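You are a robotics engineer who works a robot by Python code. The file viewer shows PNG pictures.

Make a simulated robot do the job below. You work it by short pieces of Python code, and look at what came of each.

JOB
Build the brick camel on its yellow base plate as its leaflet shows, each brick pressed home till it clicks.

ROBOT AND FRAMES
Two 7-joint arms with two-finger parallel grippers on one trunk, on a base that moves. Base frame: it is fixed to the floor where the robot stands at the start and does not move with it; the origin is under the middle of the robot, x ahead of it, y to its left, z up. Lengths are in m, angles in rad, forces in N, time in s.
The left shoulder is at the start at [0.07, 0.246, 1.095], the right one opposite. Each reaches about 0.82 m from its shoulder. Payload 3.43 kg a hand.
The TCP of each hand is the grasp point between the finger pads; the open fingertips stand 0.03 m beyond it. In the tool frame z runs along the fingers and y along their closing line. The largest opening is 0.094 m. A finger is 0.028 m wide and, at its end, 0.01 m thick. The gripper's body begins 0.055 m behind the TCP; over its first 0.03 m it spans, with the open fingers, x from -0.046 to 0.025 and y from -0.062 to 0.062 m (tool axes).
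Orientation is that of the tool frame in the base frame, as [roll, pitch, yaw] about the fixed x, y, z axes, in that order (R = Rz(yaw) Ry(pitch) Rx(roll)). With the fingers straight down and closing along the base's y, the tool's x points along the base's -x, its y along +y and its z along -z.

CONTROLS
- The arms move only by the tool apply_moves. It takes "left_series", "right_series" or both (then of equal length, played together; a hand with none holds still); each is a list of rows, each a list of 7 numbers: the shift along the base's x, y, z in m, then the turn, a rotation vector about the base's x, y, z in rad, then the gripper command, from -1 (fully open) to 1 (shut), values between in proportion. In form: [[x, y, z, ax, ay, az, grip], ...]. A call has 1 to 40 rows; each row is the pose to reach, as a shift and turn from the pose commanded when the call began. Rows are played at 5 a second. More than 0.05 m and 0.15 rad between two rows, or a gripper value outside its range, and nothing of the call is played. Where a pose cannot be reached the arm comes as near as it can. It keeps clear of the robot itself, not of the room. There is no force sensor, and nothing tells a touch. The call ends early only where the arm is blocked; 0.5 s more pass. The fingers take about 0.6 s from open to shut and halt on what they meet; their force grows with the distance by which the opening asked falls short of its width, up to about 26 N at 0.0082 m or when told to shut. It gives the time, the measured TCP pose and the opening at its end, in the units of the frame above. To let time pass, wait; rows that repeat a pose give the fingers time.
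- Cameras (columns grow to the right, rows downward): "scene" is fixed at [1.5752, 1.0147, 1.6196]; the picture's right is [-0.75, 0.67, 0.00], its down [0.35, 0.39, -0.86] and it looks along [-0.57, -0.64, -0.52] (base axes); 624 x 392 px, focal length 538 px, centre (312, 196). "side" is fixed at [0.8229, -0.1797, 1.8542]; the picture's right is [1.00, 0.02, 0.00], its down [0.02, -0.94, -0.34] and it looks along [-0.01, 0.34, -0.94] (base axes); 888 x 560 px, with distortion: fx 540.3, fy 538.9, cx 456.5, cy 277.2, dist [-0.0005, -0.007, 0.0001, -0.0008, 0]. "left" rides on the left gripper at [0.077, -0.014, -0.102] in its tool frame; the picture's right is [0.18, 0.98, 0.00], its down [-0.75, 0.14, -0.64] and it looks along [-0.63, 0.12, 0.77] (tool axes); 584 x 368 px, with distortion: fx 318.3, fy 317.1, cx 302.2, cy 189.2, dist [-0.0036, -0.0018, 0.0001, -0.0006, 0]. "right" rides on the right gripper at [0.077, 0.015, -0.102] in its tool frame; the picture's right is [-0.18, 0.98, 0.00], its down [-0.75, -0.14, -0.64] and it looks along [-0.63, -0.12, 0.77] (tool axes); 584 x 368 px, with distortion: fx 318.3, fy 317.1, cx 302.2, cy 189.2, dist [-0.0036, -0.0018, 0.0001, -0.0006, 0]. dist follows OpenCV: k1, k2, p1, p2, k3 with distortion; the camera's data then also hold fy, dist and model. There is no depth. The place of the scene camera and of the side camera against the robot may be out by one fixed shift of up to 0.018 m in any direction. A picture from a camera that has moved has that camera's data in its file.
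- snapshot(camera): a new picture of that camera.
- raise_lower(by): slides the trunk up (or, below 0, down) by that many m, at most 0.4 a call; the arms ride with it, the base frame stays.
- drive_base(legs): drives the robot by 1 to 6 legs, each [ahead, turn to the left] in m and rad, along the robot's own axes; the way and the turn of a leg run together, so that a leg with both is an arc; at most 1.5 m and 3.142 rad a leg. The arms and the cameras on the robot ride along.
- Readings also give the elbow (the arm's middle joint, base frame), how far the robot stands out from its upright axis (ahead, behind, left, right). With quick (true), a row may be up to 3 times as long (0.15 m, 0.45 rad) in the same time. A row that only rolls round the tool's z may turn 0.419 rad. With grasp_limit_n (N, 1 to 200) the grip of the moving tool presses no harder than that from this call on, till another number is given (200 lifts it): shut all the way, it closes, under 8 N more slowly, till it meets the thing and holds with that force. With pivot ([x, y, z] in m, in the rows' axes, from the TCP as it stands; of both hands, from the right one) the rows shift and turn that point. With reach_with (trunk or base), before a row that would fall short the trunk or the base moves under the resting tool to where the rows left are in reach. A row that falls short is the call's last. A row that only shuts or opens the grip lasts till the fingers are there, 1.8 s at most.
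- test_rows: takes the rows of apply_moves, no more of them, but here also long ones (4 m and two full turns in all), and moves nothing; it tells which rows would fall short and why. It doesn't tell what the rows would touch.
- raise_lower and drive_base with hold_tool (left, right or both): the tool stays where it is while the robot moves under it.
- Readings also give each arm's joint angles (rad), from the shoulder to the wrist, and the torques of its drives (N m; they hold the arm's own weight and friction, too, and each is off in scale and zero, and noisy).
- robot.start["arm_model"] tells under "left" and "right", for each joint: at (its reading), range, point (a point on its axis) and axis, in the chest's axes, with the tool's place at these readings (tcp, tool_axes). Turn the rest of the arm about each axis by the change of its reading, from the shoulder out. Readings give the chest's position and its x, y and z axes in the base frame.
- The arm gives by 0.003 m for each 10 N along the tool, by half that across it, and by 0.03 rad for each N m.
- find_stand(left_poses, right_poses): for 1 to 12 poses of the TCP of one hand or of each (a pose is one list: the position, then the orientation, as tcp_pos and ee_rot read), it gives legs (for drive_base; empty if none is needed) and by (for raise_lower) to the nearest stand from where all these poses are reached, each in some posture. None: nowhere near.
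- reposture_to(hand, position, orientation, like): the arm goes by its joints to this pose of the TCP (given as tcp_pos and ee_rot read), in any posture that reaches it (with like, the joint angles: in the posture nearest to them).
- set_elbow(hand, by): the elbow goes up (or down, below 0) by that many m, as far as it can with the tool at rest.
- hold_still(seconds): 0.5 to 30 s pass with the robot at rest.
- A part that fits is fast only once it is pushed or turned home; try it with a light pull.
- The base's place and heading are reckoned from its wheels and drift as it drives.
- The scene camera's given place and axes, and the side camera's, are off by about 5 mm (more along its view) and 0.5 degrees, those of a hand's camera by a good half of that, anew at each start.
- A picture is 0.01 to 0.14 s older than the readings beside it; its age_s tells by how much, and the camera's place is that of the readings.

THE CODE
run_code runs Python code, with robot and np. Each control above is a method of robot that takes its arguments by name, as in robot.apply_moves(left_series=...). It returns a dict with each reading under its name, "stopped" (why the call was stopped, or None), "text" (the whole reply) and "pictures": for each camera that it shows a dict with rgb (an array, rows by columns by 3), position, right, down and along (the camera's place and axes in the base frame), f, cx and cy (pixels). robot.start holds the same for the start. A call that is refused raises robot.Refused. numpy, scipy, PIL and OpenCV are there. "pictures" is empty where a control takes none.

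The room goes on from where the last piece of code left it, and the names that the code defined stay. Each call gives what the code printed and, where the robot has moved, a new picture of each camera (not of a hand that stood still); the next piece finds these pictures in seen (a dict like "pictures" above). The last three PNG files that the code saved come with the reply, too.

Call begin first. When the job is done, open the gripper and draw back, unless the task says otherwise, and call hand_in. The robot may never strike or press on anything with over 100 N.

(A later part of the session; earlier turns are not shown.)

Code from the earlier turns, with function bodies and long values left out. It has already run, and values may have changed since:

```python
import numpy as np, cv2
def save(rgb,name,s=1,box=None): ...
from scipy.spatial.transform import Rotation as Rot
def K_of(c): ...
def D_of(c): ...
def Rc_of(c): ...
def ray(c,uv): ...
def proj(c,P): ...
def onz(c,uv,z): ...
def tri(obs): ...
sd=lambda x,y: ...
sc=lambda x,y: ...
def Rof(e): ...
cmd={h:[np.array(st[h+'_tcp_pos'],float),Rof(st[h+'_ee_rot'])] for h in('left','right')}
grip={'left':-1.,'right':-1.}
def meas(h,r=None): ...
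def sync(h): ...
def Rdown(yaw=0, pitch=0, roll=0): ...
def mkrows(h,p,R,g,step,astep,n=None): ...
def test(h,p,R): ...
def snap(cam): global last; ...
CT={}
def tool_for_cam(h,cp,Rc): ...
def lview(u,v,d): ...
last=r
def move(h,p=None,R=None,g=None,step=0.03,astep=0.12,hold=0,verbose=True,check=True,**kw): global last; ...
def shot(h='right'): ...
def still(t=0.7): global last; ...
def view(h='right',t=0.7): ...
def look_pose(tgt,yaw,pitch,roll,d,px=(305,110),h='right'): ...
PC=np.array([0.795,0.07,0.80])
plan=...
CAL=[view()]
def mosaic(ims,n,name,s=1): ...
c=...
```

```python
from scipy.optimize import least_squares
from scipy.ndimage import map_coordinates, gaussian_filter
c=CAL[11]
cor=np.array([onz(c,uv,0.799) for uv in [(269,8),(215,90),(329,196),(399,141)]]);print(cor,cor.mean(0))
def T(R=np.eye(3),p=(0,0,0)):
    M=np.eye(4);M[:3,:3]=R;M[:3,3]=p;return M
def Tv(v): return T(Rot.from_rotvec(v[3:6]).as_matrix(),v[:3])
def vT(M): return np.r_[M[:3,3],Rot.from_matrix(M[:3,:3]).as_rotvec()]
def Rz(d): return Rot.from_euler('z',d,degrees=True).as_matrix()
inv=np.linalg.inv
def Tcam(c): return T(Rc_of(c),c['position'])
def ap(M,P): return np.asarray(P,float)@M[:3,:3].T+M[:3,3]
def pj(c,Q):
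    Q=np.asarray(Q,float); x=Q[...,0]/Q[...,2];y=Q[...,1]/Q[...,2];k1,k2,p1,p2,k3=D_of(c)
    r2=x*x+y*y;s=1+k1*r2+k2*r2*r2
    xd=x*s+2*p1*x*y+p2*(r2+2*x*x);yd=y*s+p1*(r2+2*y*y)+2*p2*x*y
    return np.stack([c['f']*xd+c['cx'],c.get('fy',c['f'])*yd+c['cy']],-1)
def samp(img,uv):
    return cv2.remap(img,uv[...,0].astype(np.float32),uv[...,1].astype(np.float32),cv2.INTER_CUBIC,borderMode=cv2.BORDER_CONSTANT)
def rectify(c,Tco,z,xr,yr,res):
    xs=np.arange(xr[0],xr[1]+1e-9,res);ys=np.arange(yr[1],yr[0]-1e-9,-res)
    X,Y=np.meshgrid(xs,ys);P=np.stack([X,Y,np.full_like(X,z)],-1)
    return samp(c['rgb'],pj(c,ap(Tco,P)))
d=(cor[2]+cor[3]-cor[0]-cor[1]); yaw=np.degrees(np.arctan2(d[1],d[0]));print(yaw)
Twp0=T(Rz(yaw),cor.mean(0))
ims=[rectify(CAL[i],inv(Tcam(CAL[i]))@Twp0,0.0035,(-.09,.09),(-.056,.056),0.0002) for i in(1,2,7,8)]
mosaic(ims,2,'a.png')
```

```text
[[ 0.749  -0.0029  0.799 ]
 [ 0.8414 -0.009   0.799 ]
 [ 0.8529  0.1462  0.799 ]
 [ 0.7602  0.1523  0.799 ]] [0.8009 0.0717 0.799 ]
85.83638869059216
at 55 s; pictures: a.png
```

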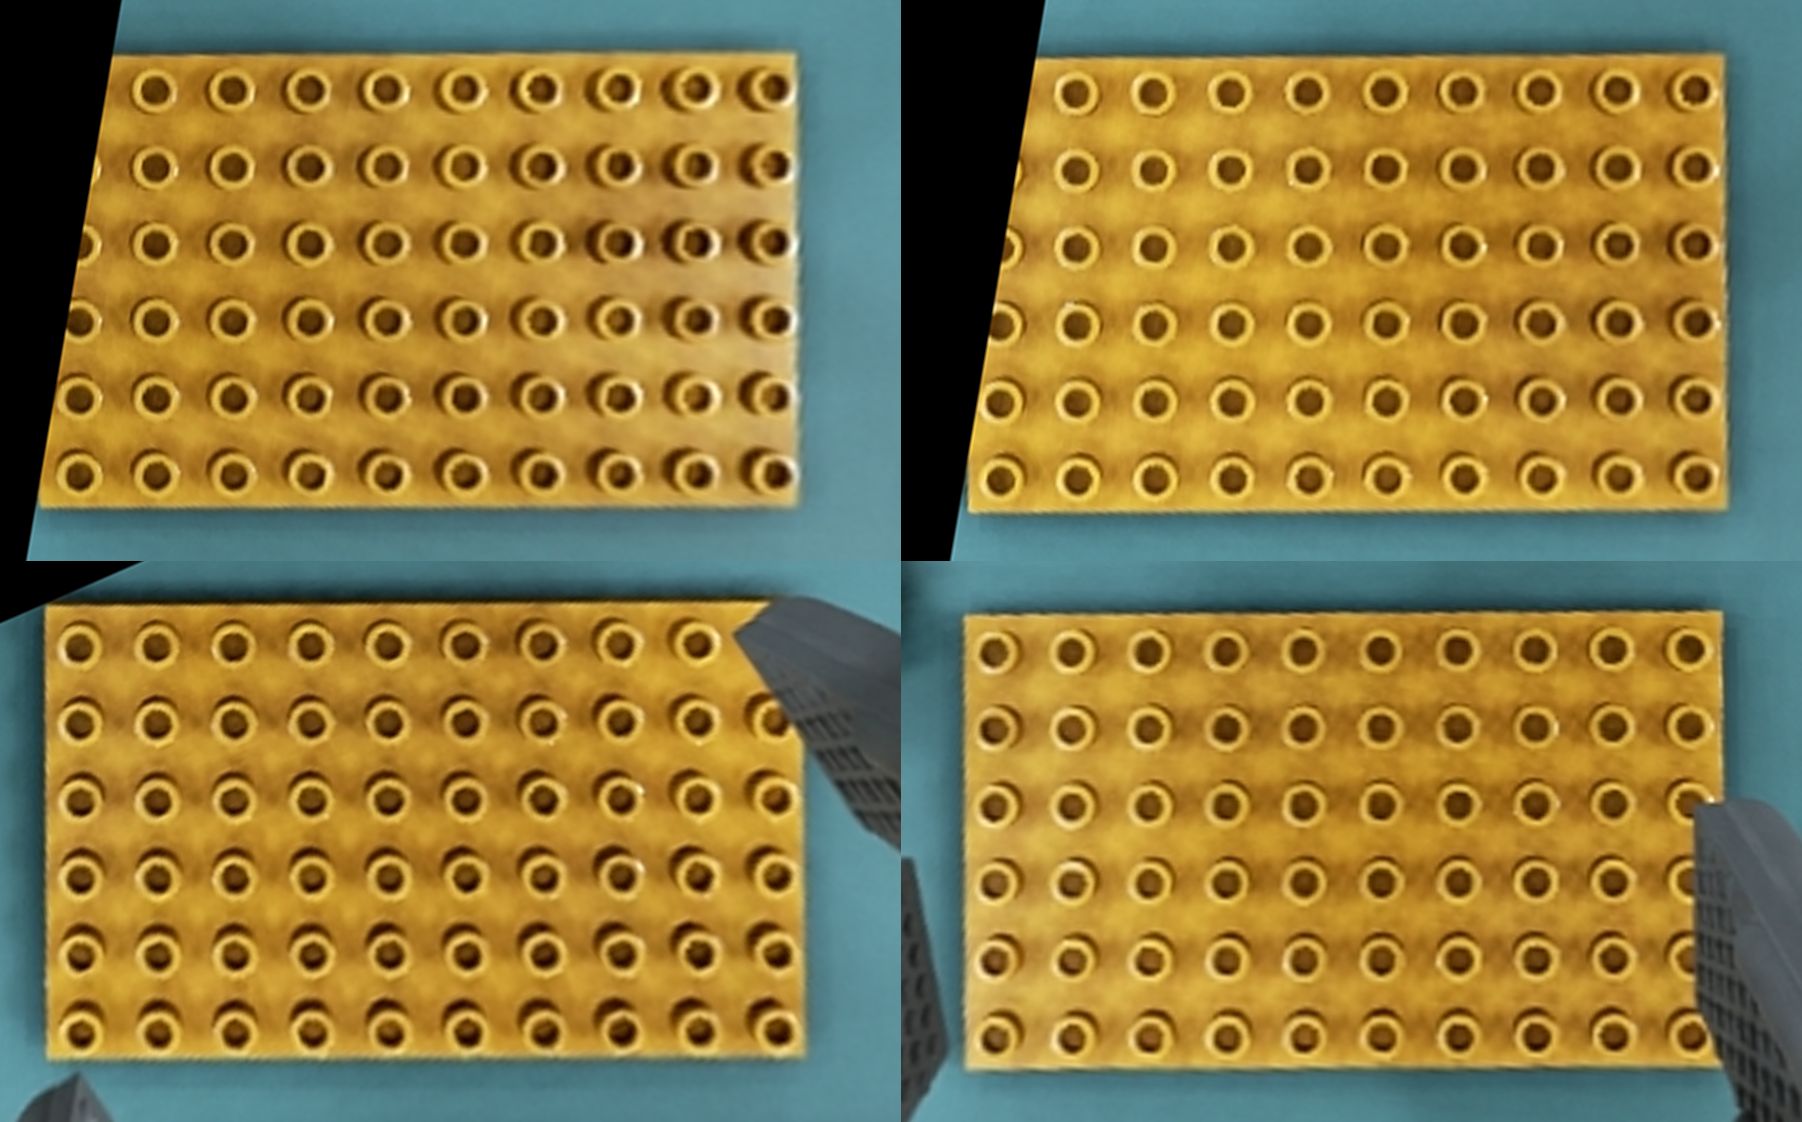

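```python
PIT=0.016; SH=0.0035
RES=0.0002
def ring_template(ri=0.003,ro=0.0047,R=0.0058,sig=1.5):
    n=int(round(R/RES)); y,x=np.mgrid[-n:n+1,-n:n+1]*RES; r=np.hypot(x,y)
    t=np.where(r<ri,-1.0,np.where(r<ro,1.0,0.0)); t=gaussian_filter(t,sig)
    m=(r<=R).astype(np.float32)
    return t.astype(np.float32),m,n
TPL,TM,TN=ring_template()
def gray(c):
    if 'g' not in c:
        c['g']=np.sqrt(c['rgb'].astype(np.float32).max(2)*0.5+c['rgb'].astype(np.float32).mean(2)*0.5+4)
    return c['g']
def find_stud(c,Tco,P,search=0.003):
    s=int(round(search/RES)); n=TN+s
    y,x=np.mgrid[-n:n+1,-n:n+1]*RES
    Q=np.stack([P[0]+x,P[1]+y,np.full(x.shape,P[2])],-1)
    Qc=ap(Tco,Q)
    if Qc[n,n,2]<0.02: return None
    uv=pj(c,Qc); H,W=c['rgb'].shape[:2]
    core=uv[s:-s,s:-s]
    if core[...,0].min()<0 or core[...,1].min()<0 or core[...,0].max()>W-1 or core[...,1].max()>H-1: return None
    pa=samp(gray(c),uv)
    sc_=cv2.matchTemplate(pa,TPL,cv2.TM_CCOEFF_NORMED,mask=TM); sc_=np.nan_to_num(sc_,nan=-1,posinf=-1,neginf=-1)
    j,i=np.unravel_index(sc_.argmax(),sc_.shape)
    if i in(0,2*s) or j in (0,2*s): return None
    di=(sc_[j,i-1]-sc_[j,i+1])/(2*(sc_[j,i-1]+sc_[j,i+1]-2*sc_[j,i])+1e-12)
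    dj=(sc_[j-1,i]-sc_[j+1,i])/(2*(sc_[j-1,i]+sc_[j+1,i]-2*sc_[j,i])+1e-12)
    Pn=np.array([P[0]+(i+di-s)*RES,P[1]+(j+dj-s)*RES,P[2]])
    return pj(c,ap(Tco,Pn)),float(sc_[j,i])
def grid(nx,ny,z): return np.array([[(i-(nx-1)/2)*PIT,(j-(ny-1)/2)*PIT,z] for i in range(nx) for j in range(ny)])
def detect(c,Tco,pts,search,thr=0.55):
    I=[];U=[];S=[]
    for k,P in enumerate(pts):
        f=find_stud(c,Tco,P,search)
        if f and f[1]>thr: I.append(k);U.append(f[0]);S.append(f[1])
    return np.array(I,int),np.array(U).reshape(-1,2),np.array(S)
def pnp(c,Tco,P,U):
    f=lambda v:(pj(c,ap(Tco@Tv(v),P))-U).ravel()
    s=least_squares(f,np.zeros(6),loss='soft_l1',f_scale=0.3,x_scale=[1e-3]*3+[1e-2]*3)
    return Tco@Tv(s.x),np.linalg.norm(s.fun.reshape(-1,2),axis=1)
def fit_studs(c,Tco,pts,searches=(0.005,0.002,0.001),thr=0.55):
    for s in searches:
        I,U,S=detect(c,Tco,pts,s,thr)
        Tco,e=pnp(c,Tco,pts[I],U)
        ok=e<max(0.8,3*np.median(e))
        Tco,e=pnp(c,Tco,pts[I[ok]],U[ok])
    return Tco,I[ok],U[ok],e,S[ok]
PST=grid(10,6,SH)
Twp0[2,3]=0.7925; Twp0[:2,3]+=[0.002,0.001]
for c in CAL:
    Tco,I,U,e,S=fit_studs(c,inv(Tcam(c))@Twp0,PST)
    c['Tcp']=Tco;c['I']=I;c['U']=U
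    W=Tcam(c)@Tco
    print(len(I),'rms %.2f'%np.sqrt((e**2).mean()),'sc %.2f'%S.mean(),W[:3,3],Rot.from_matrix(W[:3,:3]).as_euler('xyz',degrees=True))
```

```text
46 rms 0.07 sc 0.89 [0.8026 0.0704 0.7924] [ 0.0982 -0.0956 86.0856]
55 rms 0.08 sc 0.88 [0.8021 0.0704 0.7918] [ 0.0252 -0.1697 86.0509]
55 rms 0.06 sc 0.92 [0.8027 0.0715 0.7919] [-0.0471 -0.3544 86.1532]
57 rms 0.11 sc 0.84 [0.8036 0.0695 0.7921] [ 0.0748 -0.1698 86.1151]
57 rms 0.09 sc 0.88 [0.8028 0.0695 0.7913] [-0.0213  0.0429 85.9911]
56 rms 0.08 sc 0.88 [0.8026 0.0709 0.7928] [ 0.0697 -0.1049 86.1408]
55 rms 0.07 sc 0.89 [0.8017 0.0713 0.7916] [ 0.2259  0.0024 86.1519]
58 rms 0.07 sc 0.88 [0.8038 0.0685 0.792 ] [-0.1038 -0.1502 86.1573]
58 rms 0.08 sc 0.89 [0.8032 0.0693 0.7915] [-0.3582 -0.04   86.0913]
59 rms 0.07 sc 0.88 [0.8018 0.0678 0.7915] [-0.0505 -0.1317 86.048 ]
59 rms 0.08 sc 0.84 [0.8017 0.0681 0.7922] [-0.1576  0.0812 86.0474]
60 rms 0.08 sc 0.88 [0.8044 0.0706 0.7925] [-0.2341 -0.3742 86.2006]
at 55 s; pictures: none, as the robot has not moved
```

```python
Tnom=T(CT['right'][1],[0.077,0.015,-0.102])
def solve_he(src,scale=True,views=CAL):
    A=[]
    for c in views:
        if src=='cam': A.append(Tcam(c)@inv(Tnom))
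        else: A.append(T(c[src][1],c[src][0]))
    def f(v):
        X=Tnom@Tv(v[:6]);W=Twp0@Tv(v[6:12]);s=1+(v[12] if scale else 0)
        out=[]
        for a,c in zip(A,views):
            Tcp=c['Tcp'].copy();Tcp[:3,3]*=s
            E=inv(a)@W@inv(Tcp)@inv(X)
            e=vT(E); e[:3]=a[:3,:3]@e[:3];e[3:]=a[:3,:3]@e[3:]
            out.append(np.r_[e[:3]*1000,e[3:]*300])
        return np.r_[np.concatenate(out),v[12]*1e-3]
    s=least_squares(f,np.zeros(13))
    r=s.fun[:-1].reshape(-1,6)
    X=Tnom@Tv(s.x[:6]);W=Twp0@Tv(s.x[6:12])
    cov=np.linalg.pinv(s.jac.T@s.jac)*(r**2).mean()
    print(src,'rms',np.sqrt((r**2).mean(0)),'X',X[:3,3]*1000,np.degrees(s.x[3:6]),'W',W[:3,3],Rot.from_matrix(W[:3,:3]).as_euler('xyz',degrees=True),'scale',s.x[12],'sd',np.sqrt(np.diag(cov))[[0,1,2,8,12]]*1000)
    return X,W,r
for src in('cmd','tcp','cam'):
    for sc_ in(True,False):
        X,W,r=solve_he(src,sc_)
    print(np.round(r,2))
```

```text
cmd rms [0.6982 0.4165 0.6485 0.9164 0.5092 0.6018] X [ 77.4358  14.5996 -98.4539] [-0.0173  0.4567 -0.4983] W [0.802  0.0701 0.7902] [ 0.0034  0.0025 86.8166] scale -0.006837776542069075 sd [0.3877 0.8059 2.3081 0.8414 9.5233]
cmd rms [0.7164 0.4266 0.6363 0.9166 0.5087 0.6017] X [ 78.1478  14.711  -99.9248] [-0.017   0.4541 -0.4962] W [0.8021 0.0701 0.7901] [ 0.0029  0.0033 86.8132] scale 0.0 sd [     0.3893      0.5969      0.6513      0.836  653343.0262]
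[[-0.12  0.23  0.06  1.2   0.45 -0.11]
 [ 0.2  -0.47 -0.19  1.21  0.49 -0.16]
 [ 0.79  0.53 -1.09 -1.65 -0.57 -0.3 ]
 [ 0.79 -0.11  1.58 -1.3   0.32 -0.18]
 [-1.59  0.2   0.15  0.71 -0.16  0.15]
 [ 0.42 -0.26 -0.04 -0.14  0.65 -0.57]
 [-0.54 -0.19  0.74  1.1  -0.42 -1.43]
 [ 0.71 -0.4  -0.62 -0.57 -0.4   0.35]
 [ 0.64 -0.32 -0.29  0.34  0.66  1.04]
 [ 0.04 -0.2   0.11  0.2   0.33  0.22]
 [-0.55  1.08 -0.11  0.09 -0.95  0.7 ]
 [-0.8  -0.09 -0.3  -0.73 -0.09  0.25]]
tcp rms [0.942  0.4693 0.7198 0.56   0.3358 0.2568] X [  77.7637   14.9587 -102.3232] [ 0.1107  0.2518 -0.2986] W [0.8016 0.0701 0.7923] [ 0.0438 -0.0047 86.4253] scale 0.00253295210722543 sd [0.3559 0.7397 2.1051 0.7679 8.6909]
tcp rms [0.9415 0.4724 0.72   0.56   0.3358 0.2568] X [  77.5013   14.9164 -101.7779] [ 0.1106  0.2527 -0.2993] W [0.8016 0.0701 0.7923] [ 0.044  -0.005  86.4264] scale 0.0 sd [     0.3548      0.5444      0.5917      0.7607 594487.2229]
[[ 1.84 -0.17 -1.02  0.4  -0.05  0.18]
 [-0.3  -0.73  0.9   0.41 -0.02  0.13]
 [-0.62 -0.33 -0.51 -0.91 -0.03  0.26]
 [-0.81  0.47  0.88  0.05  0.43  0.2 ]
 [ 1.5  -0.18 -0.34  0.93  0.05 -0.15]
 [ 0.27  0.56 -1.24  0.55  0.2   0.26]
 [-0.09  0.06  1.05  0.07 -0.42  0.04]
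 [-1.8   0.72 -0.11 -0.76 -0.07 -0.51]
 [-0.08  0.15 -0.1   0.05  0.72  0.15]
 [-0.12 -0.9   0.72  0.36 -0.38 -0.08]
 [ 0.61  0.29 -0.01 -0.01 -0.47  0.05]
 [-0.4   0.05 -0.23 -0.84  0.21 -0.5 ]]
cam rms [0.5071 0.4044 0.365  0.4964 0.3972 0.2424] X [  77.2204   15.8623 -100.8378] [ 0.1746  0.1503 -0.3119] W [0.8016 0.0697 0.7909] [-0.0117  0.0085 86.4269] scale -0.0017918460613011013 sd [0.2457 0.5137 1.4583 0.5321 6.0222]
cam rms [0.5126 0.4041 0.3595 0.4964 0.3972 0.2424] X [  77.4054   15.8931 -101.2238] [ 0.1746  0.1496 -0.3113] W [0.8016 0.0697 0.7909] [-0.0118  0.0087 86.426 ] scale 0.0 sd [     0.2457      0.3775      0.4097      0.5271 411939.7818]
[[ 0.07 -0.01 -0.53  0.41 -0.31  0.03]
 [ 0.94  0.13  0.19  0.05  0.1   0.21]
 [ 0.23 -0.28 -0.4  -0.93 -0.09 -0.31]
 [-0.49  0.64  0.18  0.07  0.4   0.07]
 [ 0.72 -0.07  0.27  0.75  0.03  0.33]
 [-0.23 -0.16 -0.56  0.53  0.32 -0.02]
 [ 0.23 -0.29  0.48  0.28 -0.17 -0.24]
 [-0.75  0.62  0.   -0.07 -0.18 -0.34]
 [ 0.1  -0.83  0.19 -0.32  0.85 -0.01]
 [ 0.21  0.49  0.55 -0.01 -0.73  0.36]
 [-0.23 -0.14 -0.11  0.22 -0.31  0.26]
 [-0.82 -0.1  -0.28 -0.92  0.31 -0.28]]
at 55 s; pictures: none, as the robot has not moved
```

```python
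Xc,Wc,_=solve_he('cam',False); Xt,Wt,_=solve_he('tcp',False)
X=Xc@Tv(0.35*vT(inv(Xc)@Xt)); print(X)
Twp=T(Rz(86.43),[0.8016,0.0698,0.7913])
def Twc(c):
    # best guess of the camera pose from readings
    A=Tcam(c)@inv(Tnom)@Xc
    B=T(c['cmd'][1],c['cmd'][0])@X
    M=A.copy(); M[:3,3]=0.7*A[:3,3]+0.3*B[:3,3]; return M
SV=[]
for tgt,a in [((0.80,-0.14,0.80),(20,-15,0,0.27)),((0.66,-0.13,0.80),(10,-15,0,0.28)),((0.69,0.0,0.80),(20,-15,0,0.28)),((0.62,0.15,0.80),(20,-15,0,0.27))]:
    p,R=look_pose(tgt,*a,px=(305,100)); print(p)
    move('right',p,R); SV.append(view())
mosaic([c['rgb'] for c in SV],2,'a.png',1.6)
```

```text
cam rms [0.5126 0.4041 0.3595 0.4964 0.3972 0.2424] X [  77.4054   15.8931 -101.2238] [ 0.1746  0.1496 -0.3113] W [0.8016 0.0697 0.7909] [-0.0118  0.0087 86.426 ] scale 0.0 sd [     0.2457      0.3775      0.4097      0.5271 411939.7818]
tcp rms [0.9415 0.4724 0.72   0.56   0.3358 0.2568] X [  77.5013   14.9164 -101.7779] [ 0.1106  0.2527 -0.2993] W [0.8016 0.0701 0.7923] [ 0.044  -0.005  86.4264] scale 0.0 sd [     0.3548      0.5444      0.5917      0.7607 594487.2229]
[[-0.179  -0.7566 -0.6288  0.0774]
 [ 0.9838 -0.1367 -0.1157  0.0156]
 [ 0.0016 -0.6394  0.7689 -0.1014]
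 [ 0.      0.      0.      1.    ]]
[ 0.8055 -0.1344  0.9487]
right t 57.3 pos [ 0.8043 -0.1331  0.947 ] err mm [-1.2  1.3 -1.7] rot err deg [ 0.19 -0.1  -0.07] w 0.0942
[ 0.6648 -0.125   0.9585]
right t 59.5 pos [ 0.6638 -0.125   0.9578] err mm [-1.   0.  -0.7] rot err deg [ 0.02 -0.28 -0.1 ] w 0.0942
[0.6938 0.0057 0.9585]
right t 61.7 pos [0.6931 0.0077 0.9592] err mm [-0.7  2.   0.7] rot err deg [ 0.    0.26 -0.28] w 0.0942
[0.6255 0.1556 0.9487]
right t 64.1 pos [0.624  0.1559 0.9492] err mm [-1.5  0.3  0.5] rot err deg [-0.16  0.02 -0.28] w 0.0942
at 65 s; pictures: scene, right, side, a.png
```

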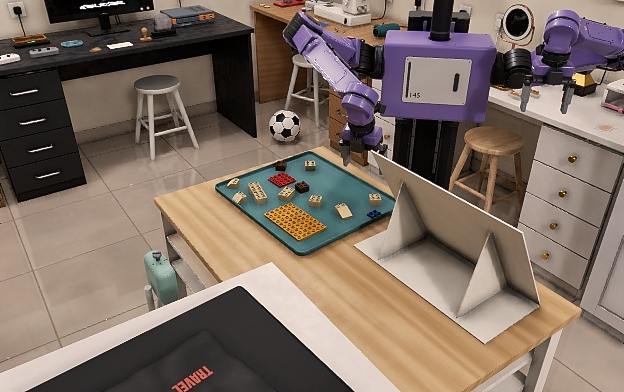

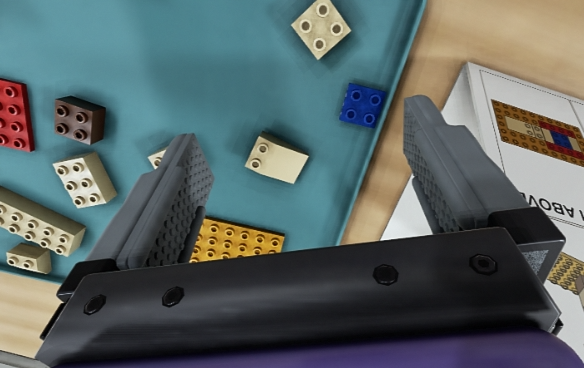

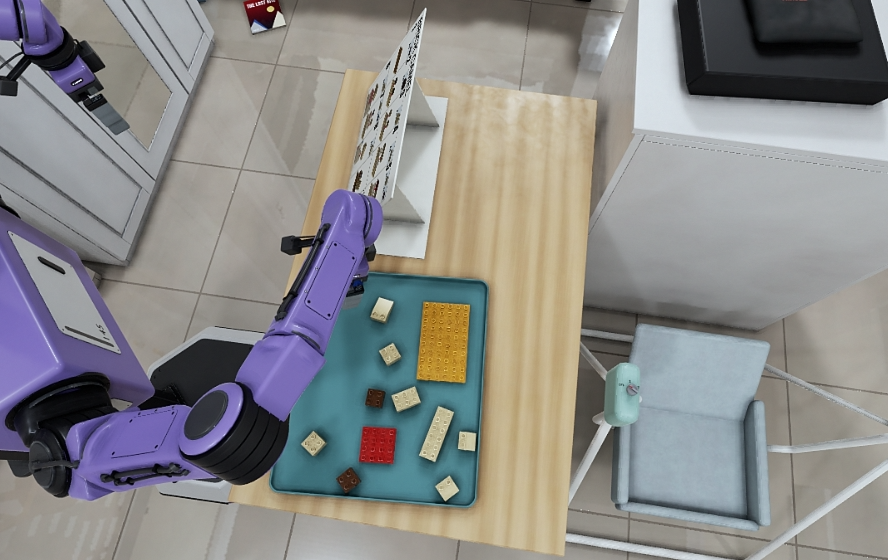

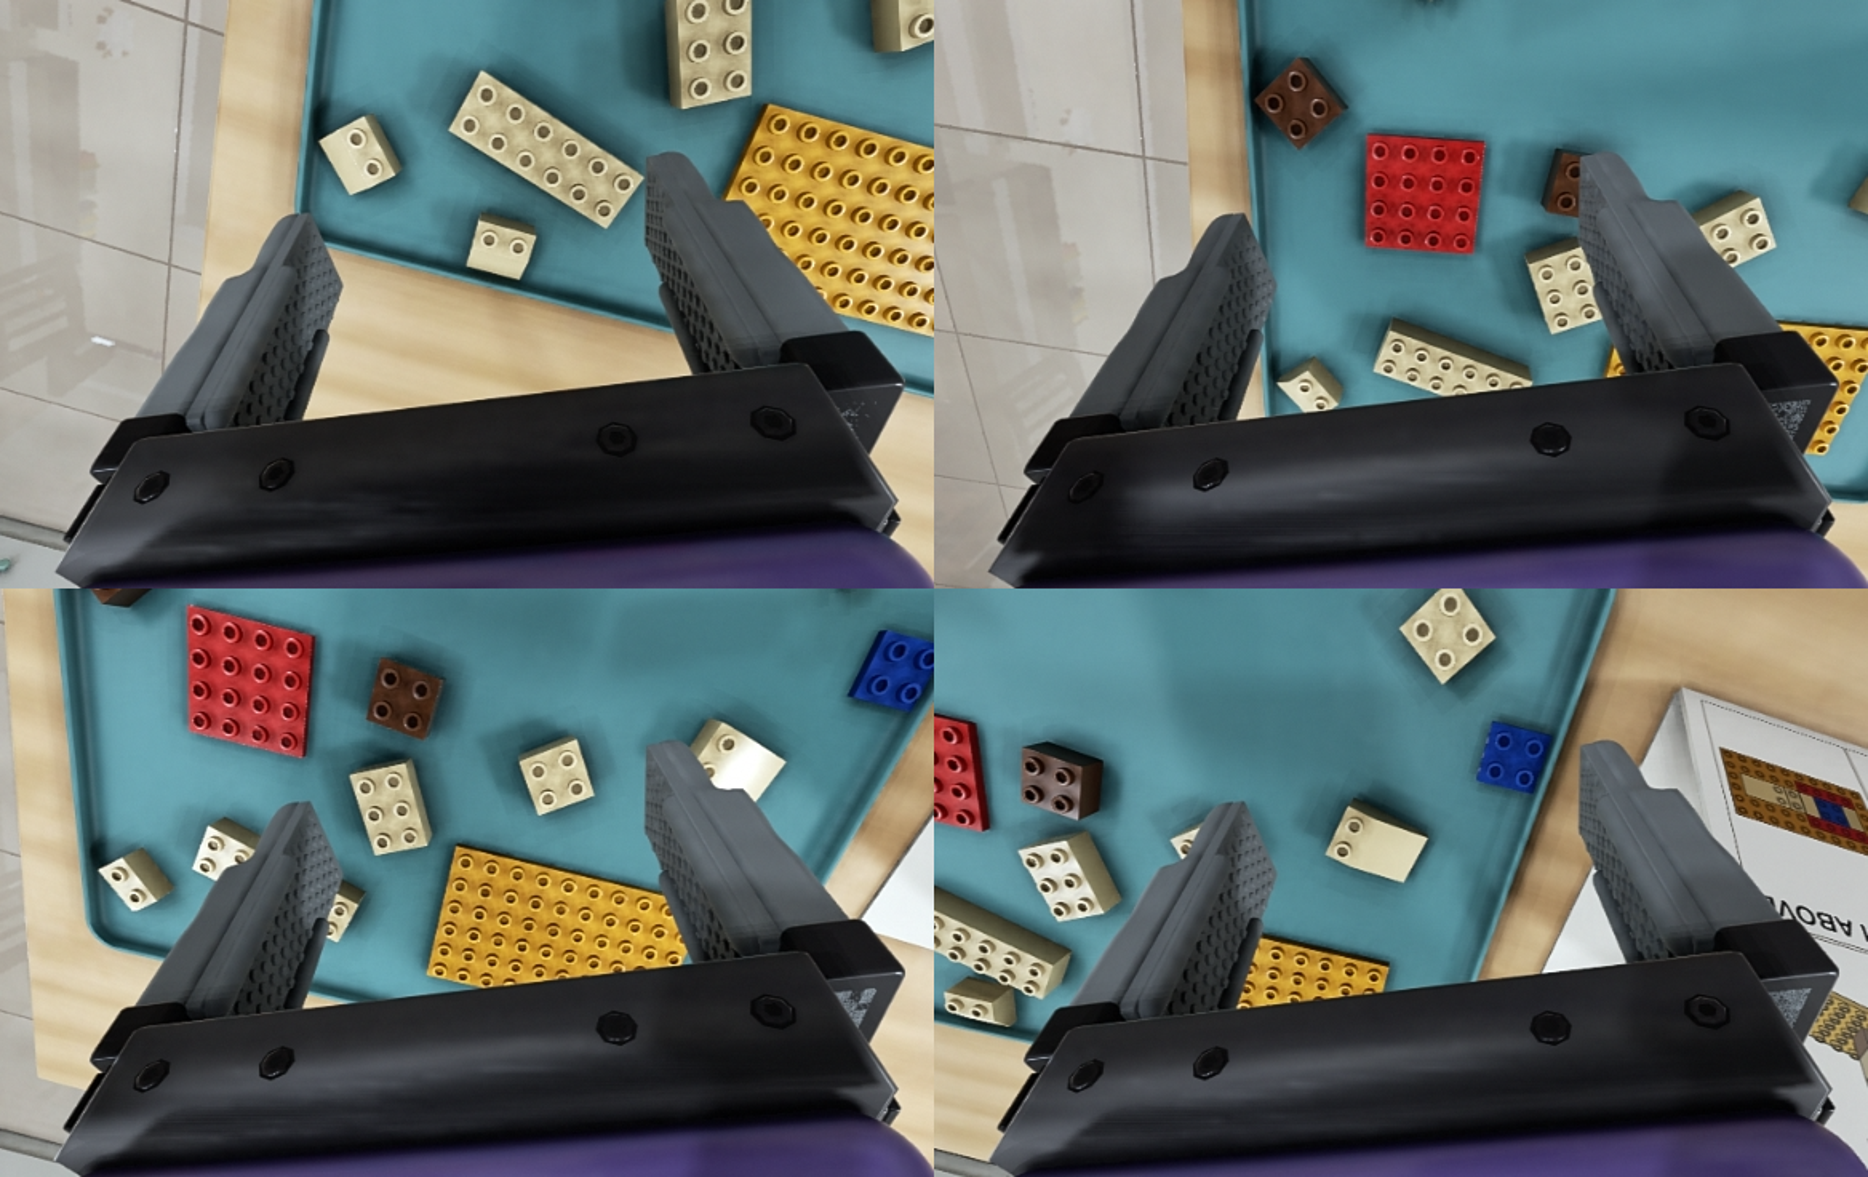

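```python
BH=0.0192;PH=0.0064
SPEC={'brownA':(2,2,BH,0),'brownB':(2,2,BH,0),'tanA':(2,2,BH,0),'tanB':(2,2,BH,0),'tanC':(2,2,BH,0),'b26':(6,2,BH,0),'b23':(3,2,BH,0),'red':(4,4,PH,0),'blue':(2,2,PH,0),'slopeA':(2,2,BH,1),'slopeB':(2,2,BH,1),'slope3':(3,2,BH,1)}
def studs_of(n):
    nx,ny,h,sl=SPEC[n]; g=grid(nx,ny,h+SH)
    return g[:ny] if sl else g
Z0=0.7913-PH
clicks={'slopeB':(0,[(356,137),(373,168)],(0,-1)),'slopeA':(0,[(489,239),(518,247)],(1,0)),'b26':(0,[(486,94),(623,183),(605,209),(469,125)],None),
'brownB':(1,[(1297,80),(1319,106),(1297,130),(1275,103)],None),'red':(1,[(1380,151),(1468,156),(1461,241),(1378,236)],None),
'brownA':(2,[(390,678),(421,688),(412,721),(383,712)],None),'b23':(2,[(395,779),(410,834),(382,840),(366,785)],None),'tanB':(2,[(538,771),(568,760),(577,788),(548,798)],None),
'tanA':(3,[(1449,603),(1473,634),(1444,659),(1422,629)],None),'blue':(3,[(1503,742),(1533,748),(1524,778),(1495,772)],None),'slope3':(3,[(1354,826),(1345,849)],(0,1))}
def onzT(c,Tw,uv,z):
    p=cv2.undistortPoints(np.array([[uv]],float),K_of(c),D_of(c))[0,0]
    d=Tw[:3,:3]@np.array([p[0],p[1],1.]);o=Tw[:3,3];return o+d*(z-o[2])/d[2]
for c in CAL: c['Tw']=Twp@inv(c['Tcp'])
for i,c in enumerate(SV):
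    c['Tw']=Twc(c)
    if i in(0,2):
        Tco,I,U,e,S=fit_studs(c,inv(c['Tw'])@Twp,PST,searches=(0.003,0.001),thr=0.7); print(len(I),e.mean(),(Twp@inv(Tco))[:3,3]-c['Tw'][:3,3]); c['Tw']=Twp@inv(Tco)
POSE={}
for n,(i,pts,sdir) in clicks.items():
    c=SV[i];nx,ny,h,sl=SPEC[n]
    P=np.array([onzT(c,c['Tw'],((x-934.4*(i%2))/1.6-0.19,(y-588.8*(i//2))/1.6-0.19),Z0+h+SH) for x,y in pts])
    if sl:
        d=P[1]-P[0];e=np.array([d[1],-d[0],0]);e/=np.linalg.norm(e)
        if e[:2]@sdir<0:e=-e
        ctr=P.mean(0)+e*(nx-1)/2*PIT
    else:
        e=P[1]-P[0]+P[2]-P[3];ctr=P.mean(0)
    POSE[n]=T(Rz(np.degrees(np.arctan2(e[1],e[0]))),[ctr[0],ctr[1],Z0])
def yawof(M): return np.degrees(np.arctan2(M[1,0],M[0,0]))
def fit_flat(n,M,views,freez=True,searches=(0.003,0.0015),thr=0.65):
    pts=studs_of(n)
    for s in searches:
        obs=[]
        for c in views:
            I,U,S=detect(c,inv(c['Tw'])@M,pts,s,thr)
            if len(I): obs.append((c,I,U))
        if not obs: return M,0,0,9
        def f(v):
            Mv=M@T(Rz(v[3]),[v[0]/1000,v[1]/1000,v[2]/1000 if freez else 0])
            return np.r_[np.concatenate([(pj(c,ap(inv(c['Tw'])@Mv,pts[I]))-U).ravel() for c,I,U in obs]),v[2]*0.01]
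        so=least_squares(f,np.zeros(4),loss='cauchy',f_scale=0.5);v=so.x
        M=M@T(Rz(v[3]),[v[0]/1000,v[1]/1000,v[2]/1000 if freez else 0])
    return M,len(obs),sum(len(o[1]) for o in obs),np.median(np.abs(so.fun))
for n in POSE:
    M,a,b,e=fit_flat(n,POSE[n],CAL+SV)
    print(n,M[:3,3],'yaw %.1f'%yawof(M),a,b,'%.2f'%e,'init',POSE[n][:2,3],'%.1f'%yawof(POSE[n]))
    POSE[n]=M
```

```text
30 0.043813324241863634 [ 0.0001 -0.0002 -0.0012]
40 0.06662217843655907 [-0.0005  0.0014  0.0001]
slopeB [ 0.8108 -0.2053  0.7853] yaw -54.4 3 5 0.04 init [ 0.8102 -0.2052] -54.9
slopeA [ 0.8476 -0.123   0.7846] yaw -4.7 7 12 0.11 init [ 0.8468 -0.1232] -5.4
b26 [ 0.7907 -0.1096  0.7847] yaw 69.0 9 60 0.11 init [ 0.7901 -0.1099] 69.3
brownB [ 0.6317 -0.1923  0.7846] yaw 39.4 1 4 0.03 init [ 0.6314 -0.1917] 38.6
red [ 0.68   -0.1302  0.7843] yaw 86.8 5 52 0.15 init [ 0.6798 -0.1304] 87.4
brownA [ 0.6714 -0.0446  0.7844] yaw 80.7 5 16 0.22 init [ 0.6707 -0.0444] 83.2
b23 [ 0.7309 -0.046   0.7847] yaw 21.9 8 41 0.12 init [ 0.7286 -0.0457] 21.0
tanB [0.6963 0.041  0.7847] yaw 121.5 8 25 0.09 init [0.6955 0.041 ] 120.5
tanA [0.5636 0.1531 0.7852] yaw 49.9 1 3 0.00 init [0.5633 0.1527] 50.6
blue [0.6152 0.1983 0.7849] yaw 87.2 8 23 0.09 init [0.6159 0.1987] 89.1
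slope3 [0.6753 0.1341 0.7847] yaw 72.7 9 15 0.08 init [0.6735 0.1359] 76.7
at 65 s; pictures: none, as the robot has not moved
```

```python
SPEC['base']=(10,6,PH,0)
LIP=0.005
def edges_of(n):
    nx,ny,h,sl=SPEC[n];a=nx*PIT/2-0.0001;b=ny*PIT/2-0.0001
    prof=[(-a,0),(a,0),(a,LIP),(-a+PIT,h),(-a,h)] if sl else [(-a,0),(a,0),(a,h),(-a,h)]
    E=[]
    for i,(x,z) in enumerate(prof):
        x2,z2=prof[(i+1)%len(prof)]
        E+=[((x,-b,z),(x2,-b,z2)),((x,b,z),(x2,b,z2)),((x,-b,z),(x,b,z))]
    return np.array(E,float)
def overlay(c,items,s=4,box=None,rings=True,flip=True):
    H,W=c['rgb'].shape[:2]; box=box or (0,0,W,H)
    im=cv2.resize(np.ascontiguousarray(c['rgb'][box[1]:box[3],box[0]:box[2]]),None,fx=s,fy=s,interpolation=cv2.INTER_CUBIC)
    tf=lambda uv:np.round(((uv-np.array(box[:2])+0.5)*s-0.5)*16).astype(np.int32)
    for n,Tco,col in items:
        for e in edges_of(n):
            q=ap(Tco,np.linspace(e[0],e[1],6))
            if q[:,2].min()>0.02: cv2.polylines(im,[tf(pj(c,q))],False,col,1,cv2.LINE_AA,4)
        if rings:
            th=np.linspace(0,2*np.pi,24)
            for P in studs_of(n):
                q=ap(Tco,P+0.0047*np.stack([np.cos(th),np.sin(th),0*th],-1))
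                if q[:,2].min()>0.02: cv2.polylines(im,[tf(pj(c,q))],False,col,1,cv2.LINE_AA,4)
    return im[::-1,::-1] if flip else im
POSE['base']=Twp@T(p=(0,0,-PH))
c=CAL[9];save(overlay(c,[(n,inv(c['Tw'])@M,(255,0,255)) for n,M in POSE.items()],7,(0,0,230,180)),'a.png')
c=CAL[10];save(overlay(c,[(n,inv(c['Tw'])@M,(255,0,255)) for n,M in POSE.items()],6,(0,60,290,260)),'b.png')
c=CAL[4];save(overlay(c,[(n,inv(c['Tw'])@M,(255,0,255)) for n,M in POSE.items()],8,(380,0,584,140)),'c.png')
```

```text
at 65 s; pictures: a.png, b.png, c.png
```

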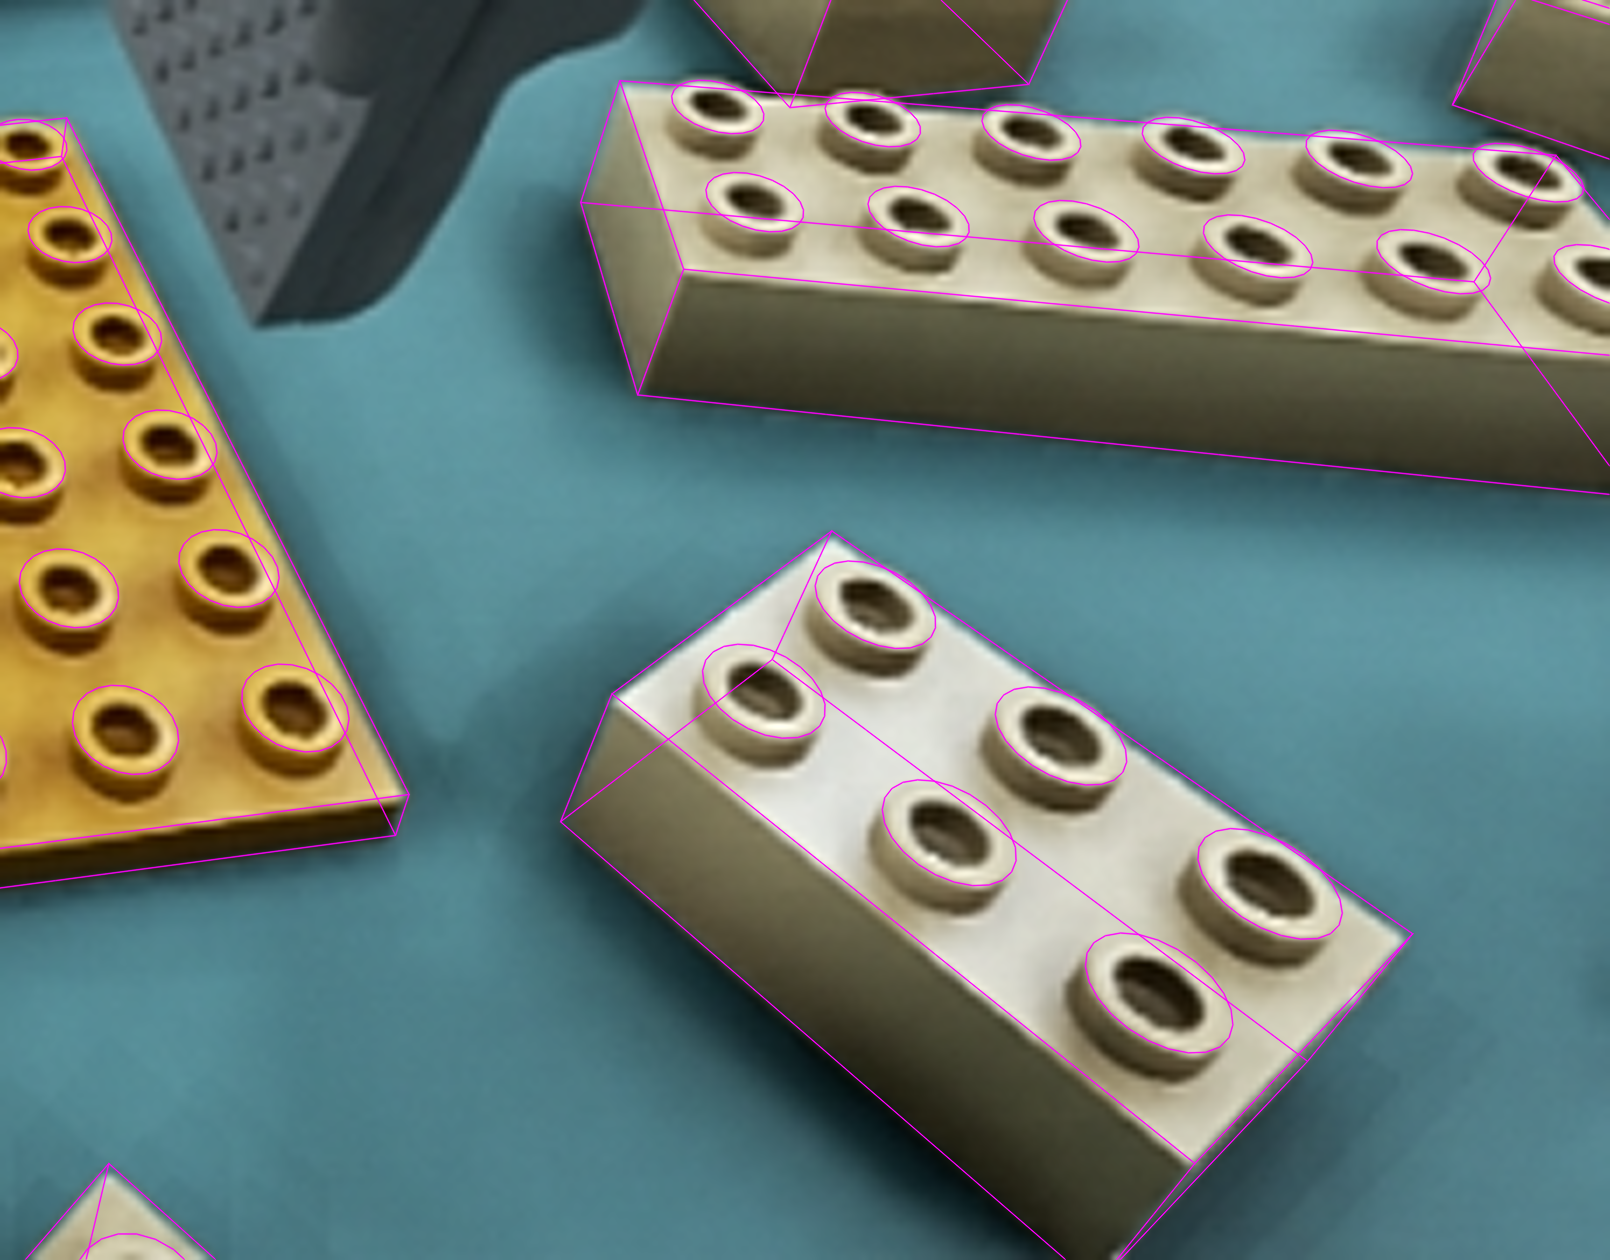

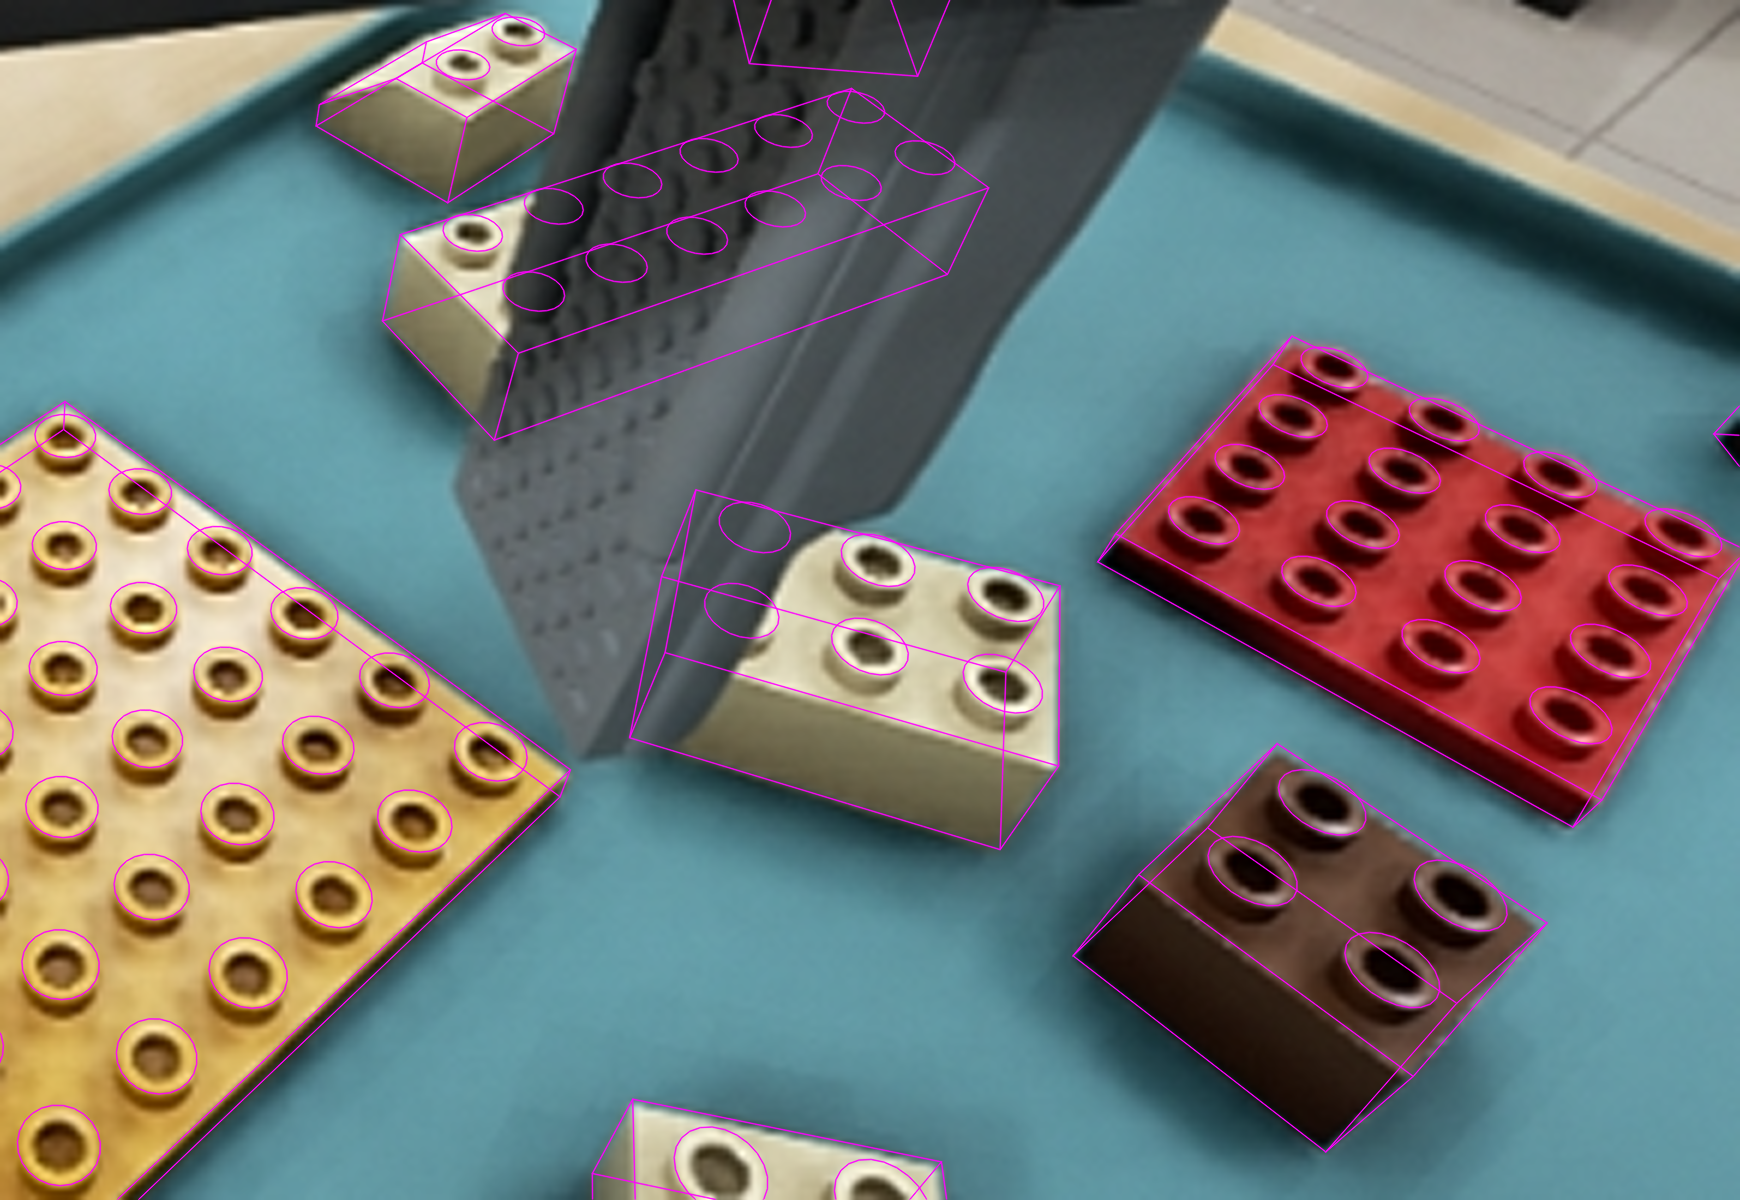

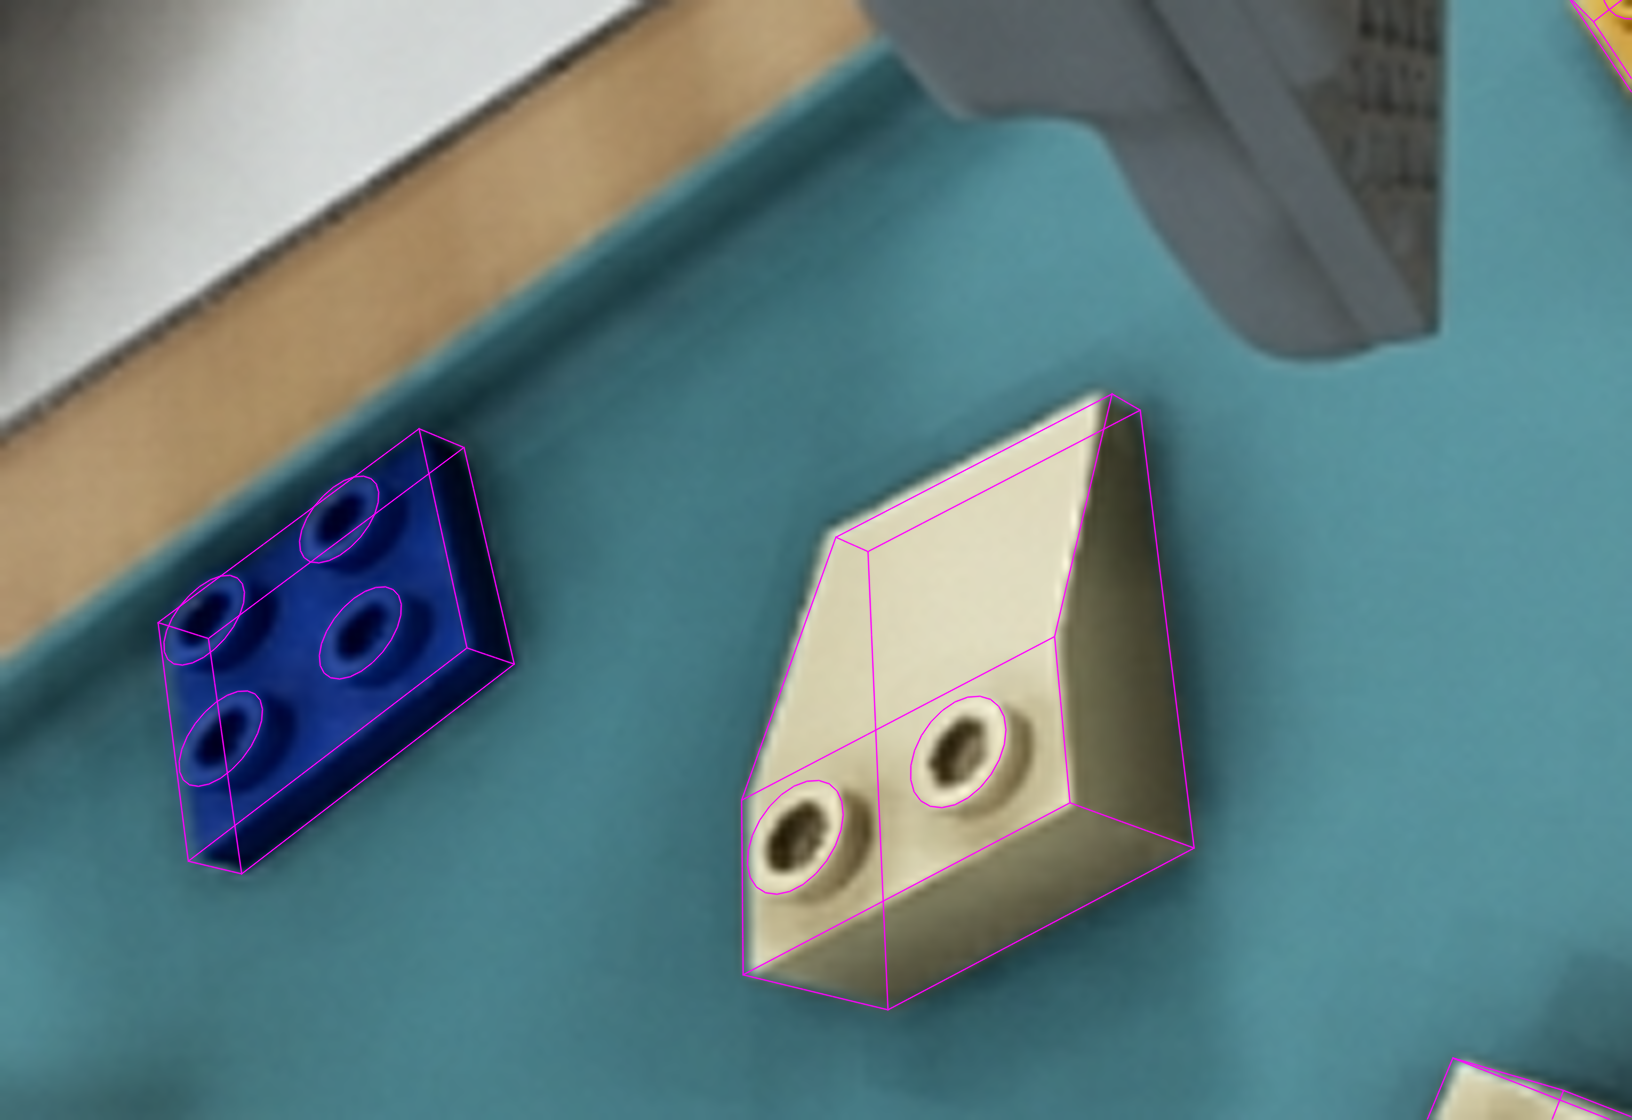

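```python
LIP=0.0064
def planes_of(n):
    nx,ny,h,sl=SPEC[n];a=nx*PIT/2-0.0001;b=ny*PIT/2-0.0001
    Pl=[(1,0,0,a),(-1,0,0,a),(0,1,0,b),(0,-1,0,b),(0,0,1,h),(0,0,-1,0)]
    if sl:
        nn=np.array([h-LIP,0,2*a-PIT]);nn/=np.linalg.norm(nn);Pl.append((*nn,nn@[a,0,LIP]))
    return np.array(Pl,float)
def boxpl(lo,hi): return np.array([(1,0,0,hi[0]),(-1,0,0,-lo[0]),(0,1,0,hi[1]),(0,-1,0,-lo[1]),(0,0,1,hi[2]),(0,0,-1,-lo[2])],float)
def hit(Qc,Tco,Pl,grow=0.,eps=0.0006):
    Toc=inv(Tco);o=Toc[:3,3];D=ap(Toc,Qc)-o;L=np.linalg.norm(D,axis=1)
    num=Pl[:,3]+grow-Pl[:,:3]@o;den=D@Pl[:,:3].T
    with np.errstate(divide='ignore',invalid='ignore'): t=num/den
    t0=np.where(den<0,t,-np.inf).max(1);t1=np.where(den>0,t,np.inf).min(1)
    return (t0<t1)&(t0<1-eps/L)&(t1>0)
def hand_occ(c,X_=None):
    w=c['w']/2; Tct=inv(X if X_ is None else X_)
    return [(Tct,boxpl((-.015,w,-.06),(.015,w+.016,.031))),(Tct,boxpl((-.015,-w-.016,-.06),(.015,-w,.031))),(Tct,boxpl((-.046,-.07,-.09),(.026,.07,-.053)))]
def stud_occ(n,Tco):
    h=SPEC[n][2]
    return [(Tco,boxpl((P[0]-.0052,P[1]-.0052,h+.0002),(P[0]+.0052,P[1]+.0052,h+SH+.0004))) for P in studs_of(n)]
def visible(Qc,occ):
    v=np.ones(len(Qc),bool)
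    for Tco,Pl in occ: v&=~hit(Qc,Tco,Pl,grow=-0.0001)
    return v
def edge_pts(n,ds=0.003,margin=0.002):
    P=[];D=[];ID=[]
    for k,e in enumerate(edges_of(n)):
        L=np.linalg.norm(e[1]-e[0]);d=(e[1]-e[0])/L
        m=max(1,int((L-2*margin)/ds)+1)
        for s in (np.linspace(margin,L-margin,m) if m>1 else [L/2]): P.append(e[0]+d*s);D.append(d);ID.append(k)
    return np.array(P),np.array(D),np.array(ID)
def fimg(c):
    if 'fi' not in c: c['fi']=np.sqrt(c['rgb'].astype(np.float32)+4)*14
    return c['fi']
def edge_obs(c,n,Tco,occ,rng=2.5,gmin=6):
    P,D,ID=edge_pts(n);Q=ap(Tco,P)
    v=visible(Q,occ+[(Tco,planes_of(n))]+stud_occ(n,Tco))&(Q[:,2]>0.03)
    P,D,ID,Q=P[v],D[v],ID[v],Q[v]
    if not len(P): return P,np.zeros((0,2)),np.zeros((0,2)),ID
    uv=pj(c,Q);t=pj(c,ap(Tco,P+D*1e-4))-uv;t/=np.linalg.norm(t,axis=1)[:,None];nr=np.c_[-t[:,1],t[:,0]]
    ss=np.arange(-rng-.5,rng+.51,0.1);al=np.arange(-2,2.1,1.)
    G=uv[:,None,None]+ss[None,:,None,None]*nr[:,None,None]+al[None,None,:,None]*t[:,None,None]
    H,W=c['rgb'].shape[:2]
    ins=(G[...,0].min((1,2))>1)&(G[...,1].min((1,2))>1)&(G[...,0].max((1,2))<W-2)&(G[...,1].max((1,2))<H-2)
    pr=samp(fimg(c),G.reshape(len(P),-1,2)).reshape(len(P),len(ss),len(al),3).mean(2)
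    g=np.linalg.norm(pr[:,10:]-pr[:,:-10],axis=2);s2=ss[5:-5]
    g=gaussian_filter(g,(0,2));k=g.argmax(1)
    ok=ins&(k>1)&(k<len(s2)-2)&(g.max(1)>gmin)
    return P[ok],(uv+s2[k][:,None]*nr)[ok],nr[ok],ID[ok]
for n in ['base','b23','tanB','red','b26']:
    obs=[]
    for c in CAL:
        Tco=inv(c['Tw'])@POSE[n]
        occ=hand_occ(c)+[(inv(c['Tw'])@POSE[m],planes_of(m)) for m in POSE if m!=n]
        P,U,N,ID=edge_obs(c,n,Tco,occ)
        if len(P): obs.append((Tco,c,P,U,N))
    def f(v):
        out=[]
        for Tco,c,P,U,N in obs:
            Pm=P.copy();top=P[:,2]>SPEC[n][2]-1e-5;bot=P[:,2]<1e-5
            Pm[top,2]+=v[0]/1000;Pm[bot,2]+=v[1]/1000
            for a in(0,1):
                lim=np.abs(P[:,a]).max();Pm[:,a]+=np.sign(P[:,a])*(np.abs(P[:,a])>SPEC[n][a]*PIT/2-2e-4)*v[2]/1000+v[3+a]/1000
            out.append(((pj(c,ap(Tco,Pm))-U)*N).sum(1))
        return np.concatenate(out)
    so=least_squares(f,np.zeros(5),loss='cauchy',f_scale=0.3);print(n,len(so.fun),'dtop,dbot,grow,dx,dy',so.x,np.median(np.abs(so.fun)))
```

```text
base 1827 dtop,dbot,grow,dx,dy [-0.9042 -0.2511 -0.091   0.0214  0.0635] 0.10447174237308929
b23 224 dtop,dbot,grow,dx,dy [-0.8458 -0.4859 -0.1242 -0.0486  0.0234] 0.11875967348943946
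tanB 345 dtop,dbot,grow,dx,dy [-0.8355 -0.3182 -0.0831  0.0207  0.0201] 0.11827508558669408
red 123 dtop,dbot,grow,dx,dy [-0.9544 -0.1077 -0.4472  0.5316  0.0367] 0.11253829064562354
b26 355 dtop,dbot,grow,dx,dy [-0.6994 -0.3236 -0.0694 -0.1275  0.1597] 0.08174982711993987
at 65 s; pictures: none, as the robot has not moved
```

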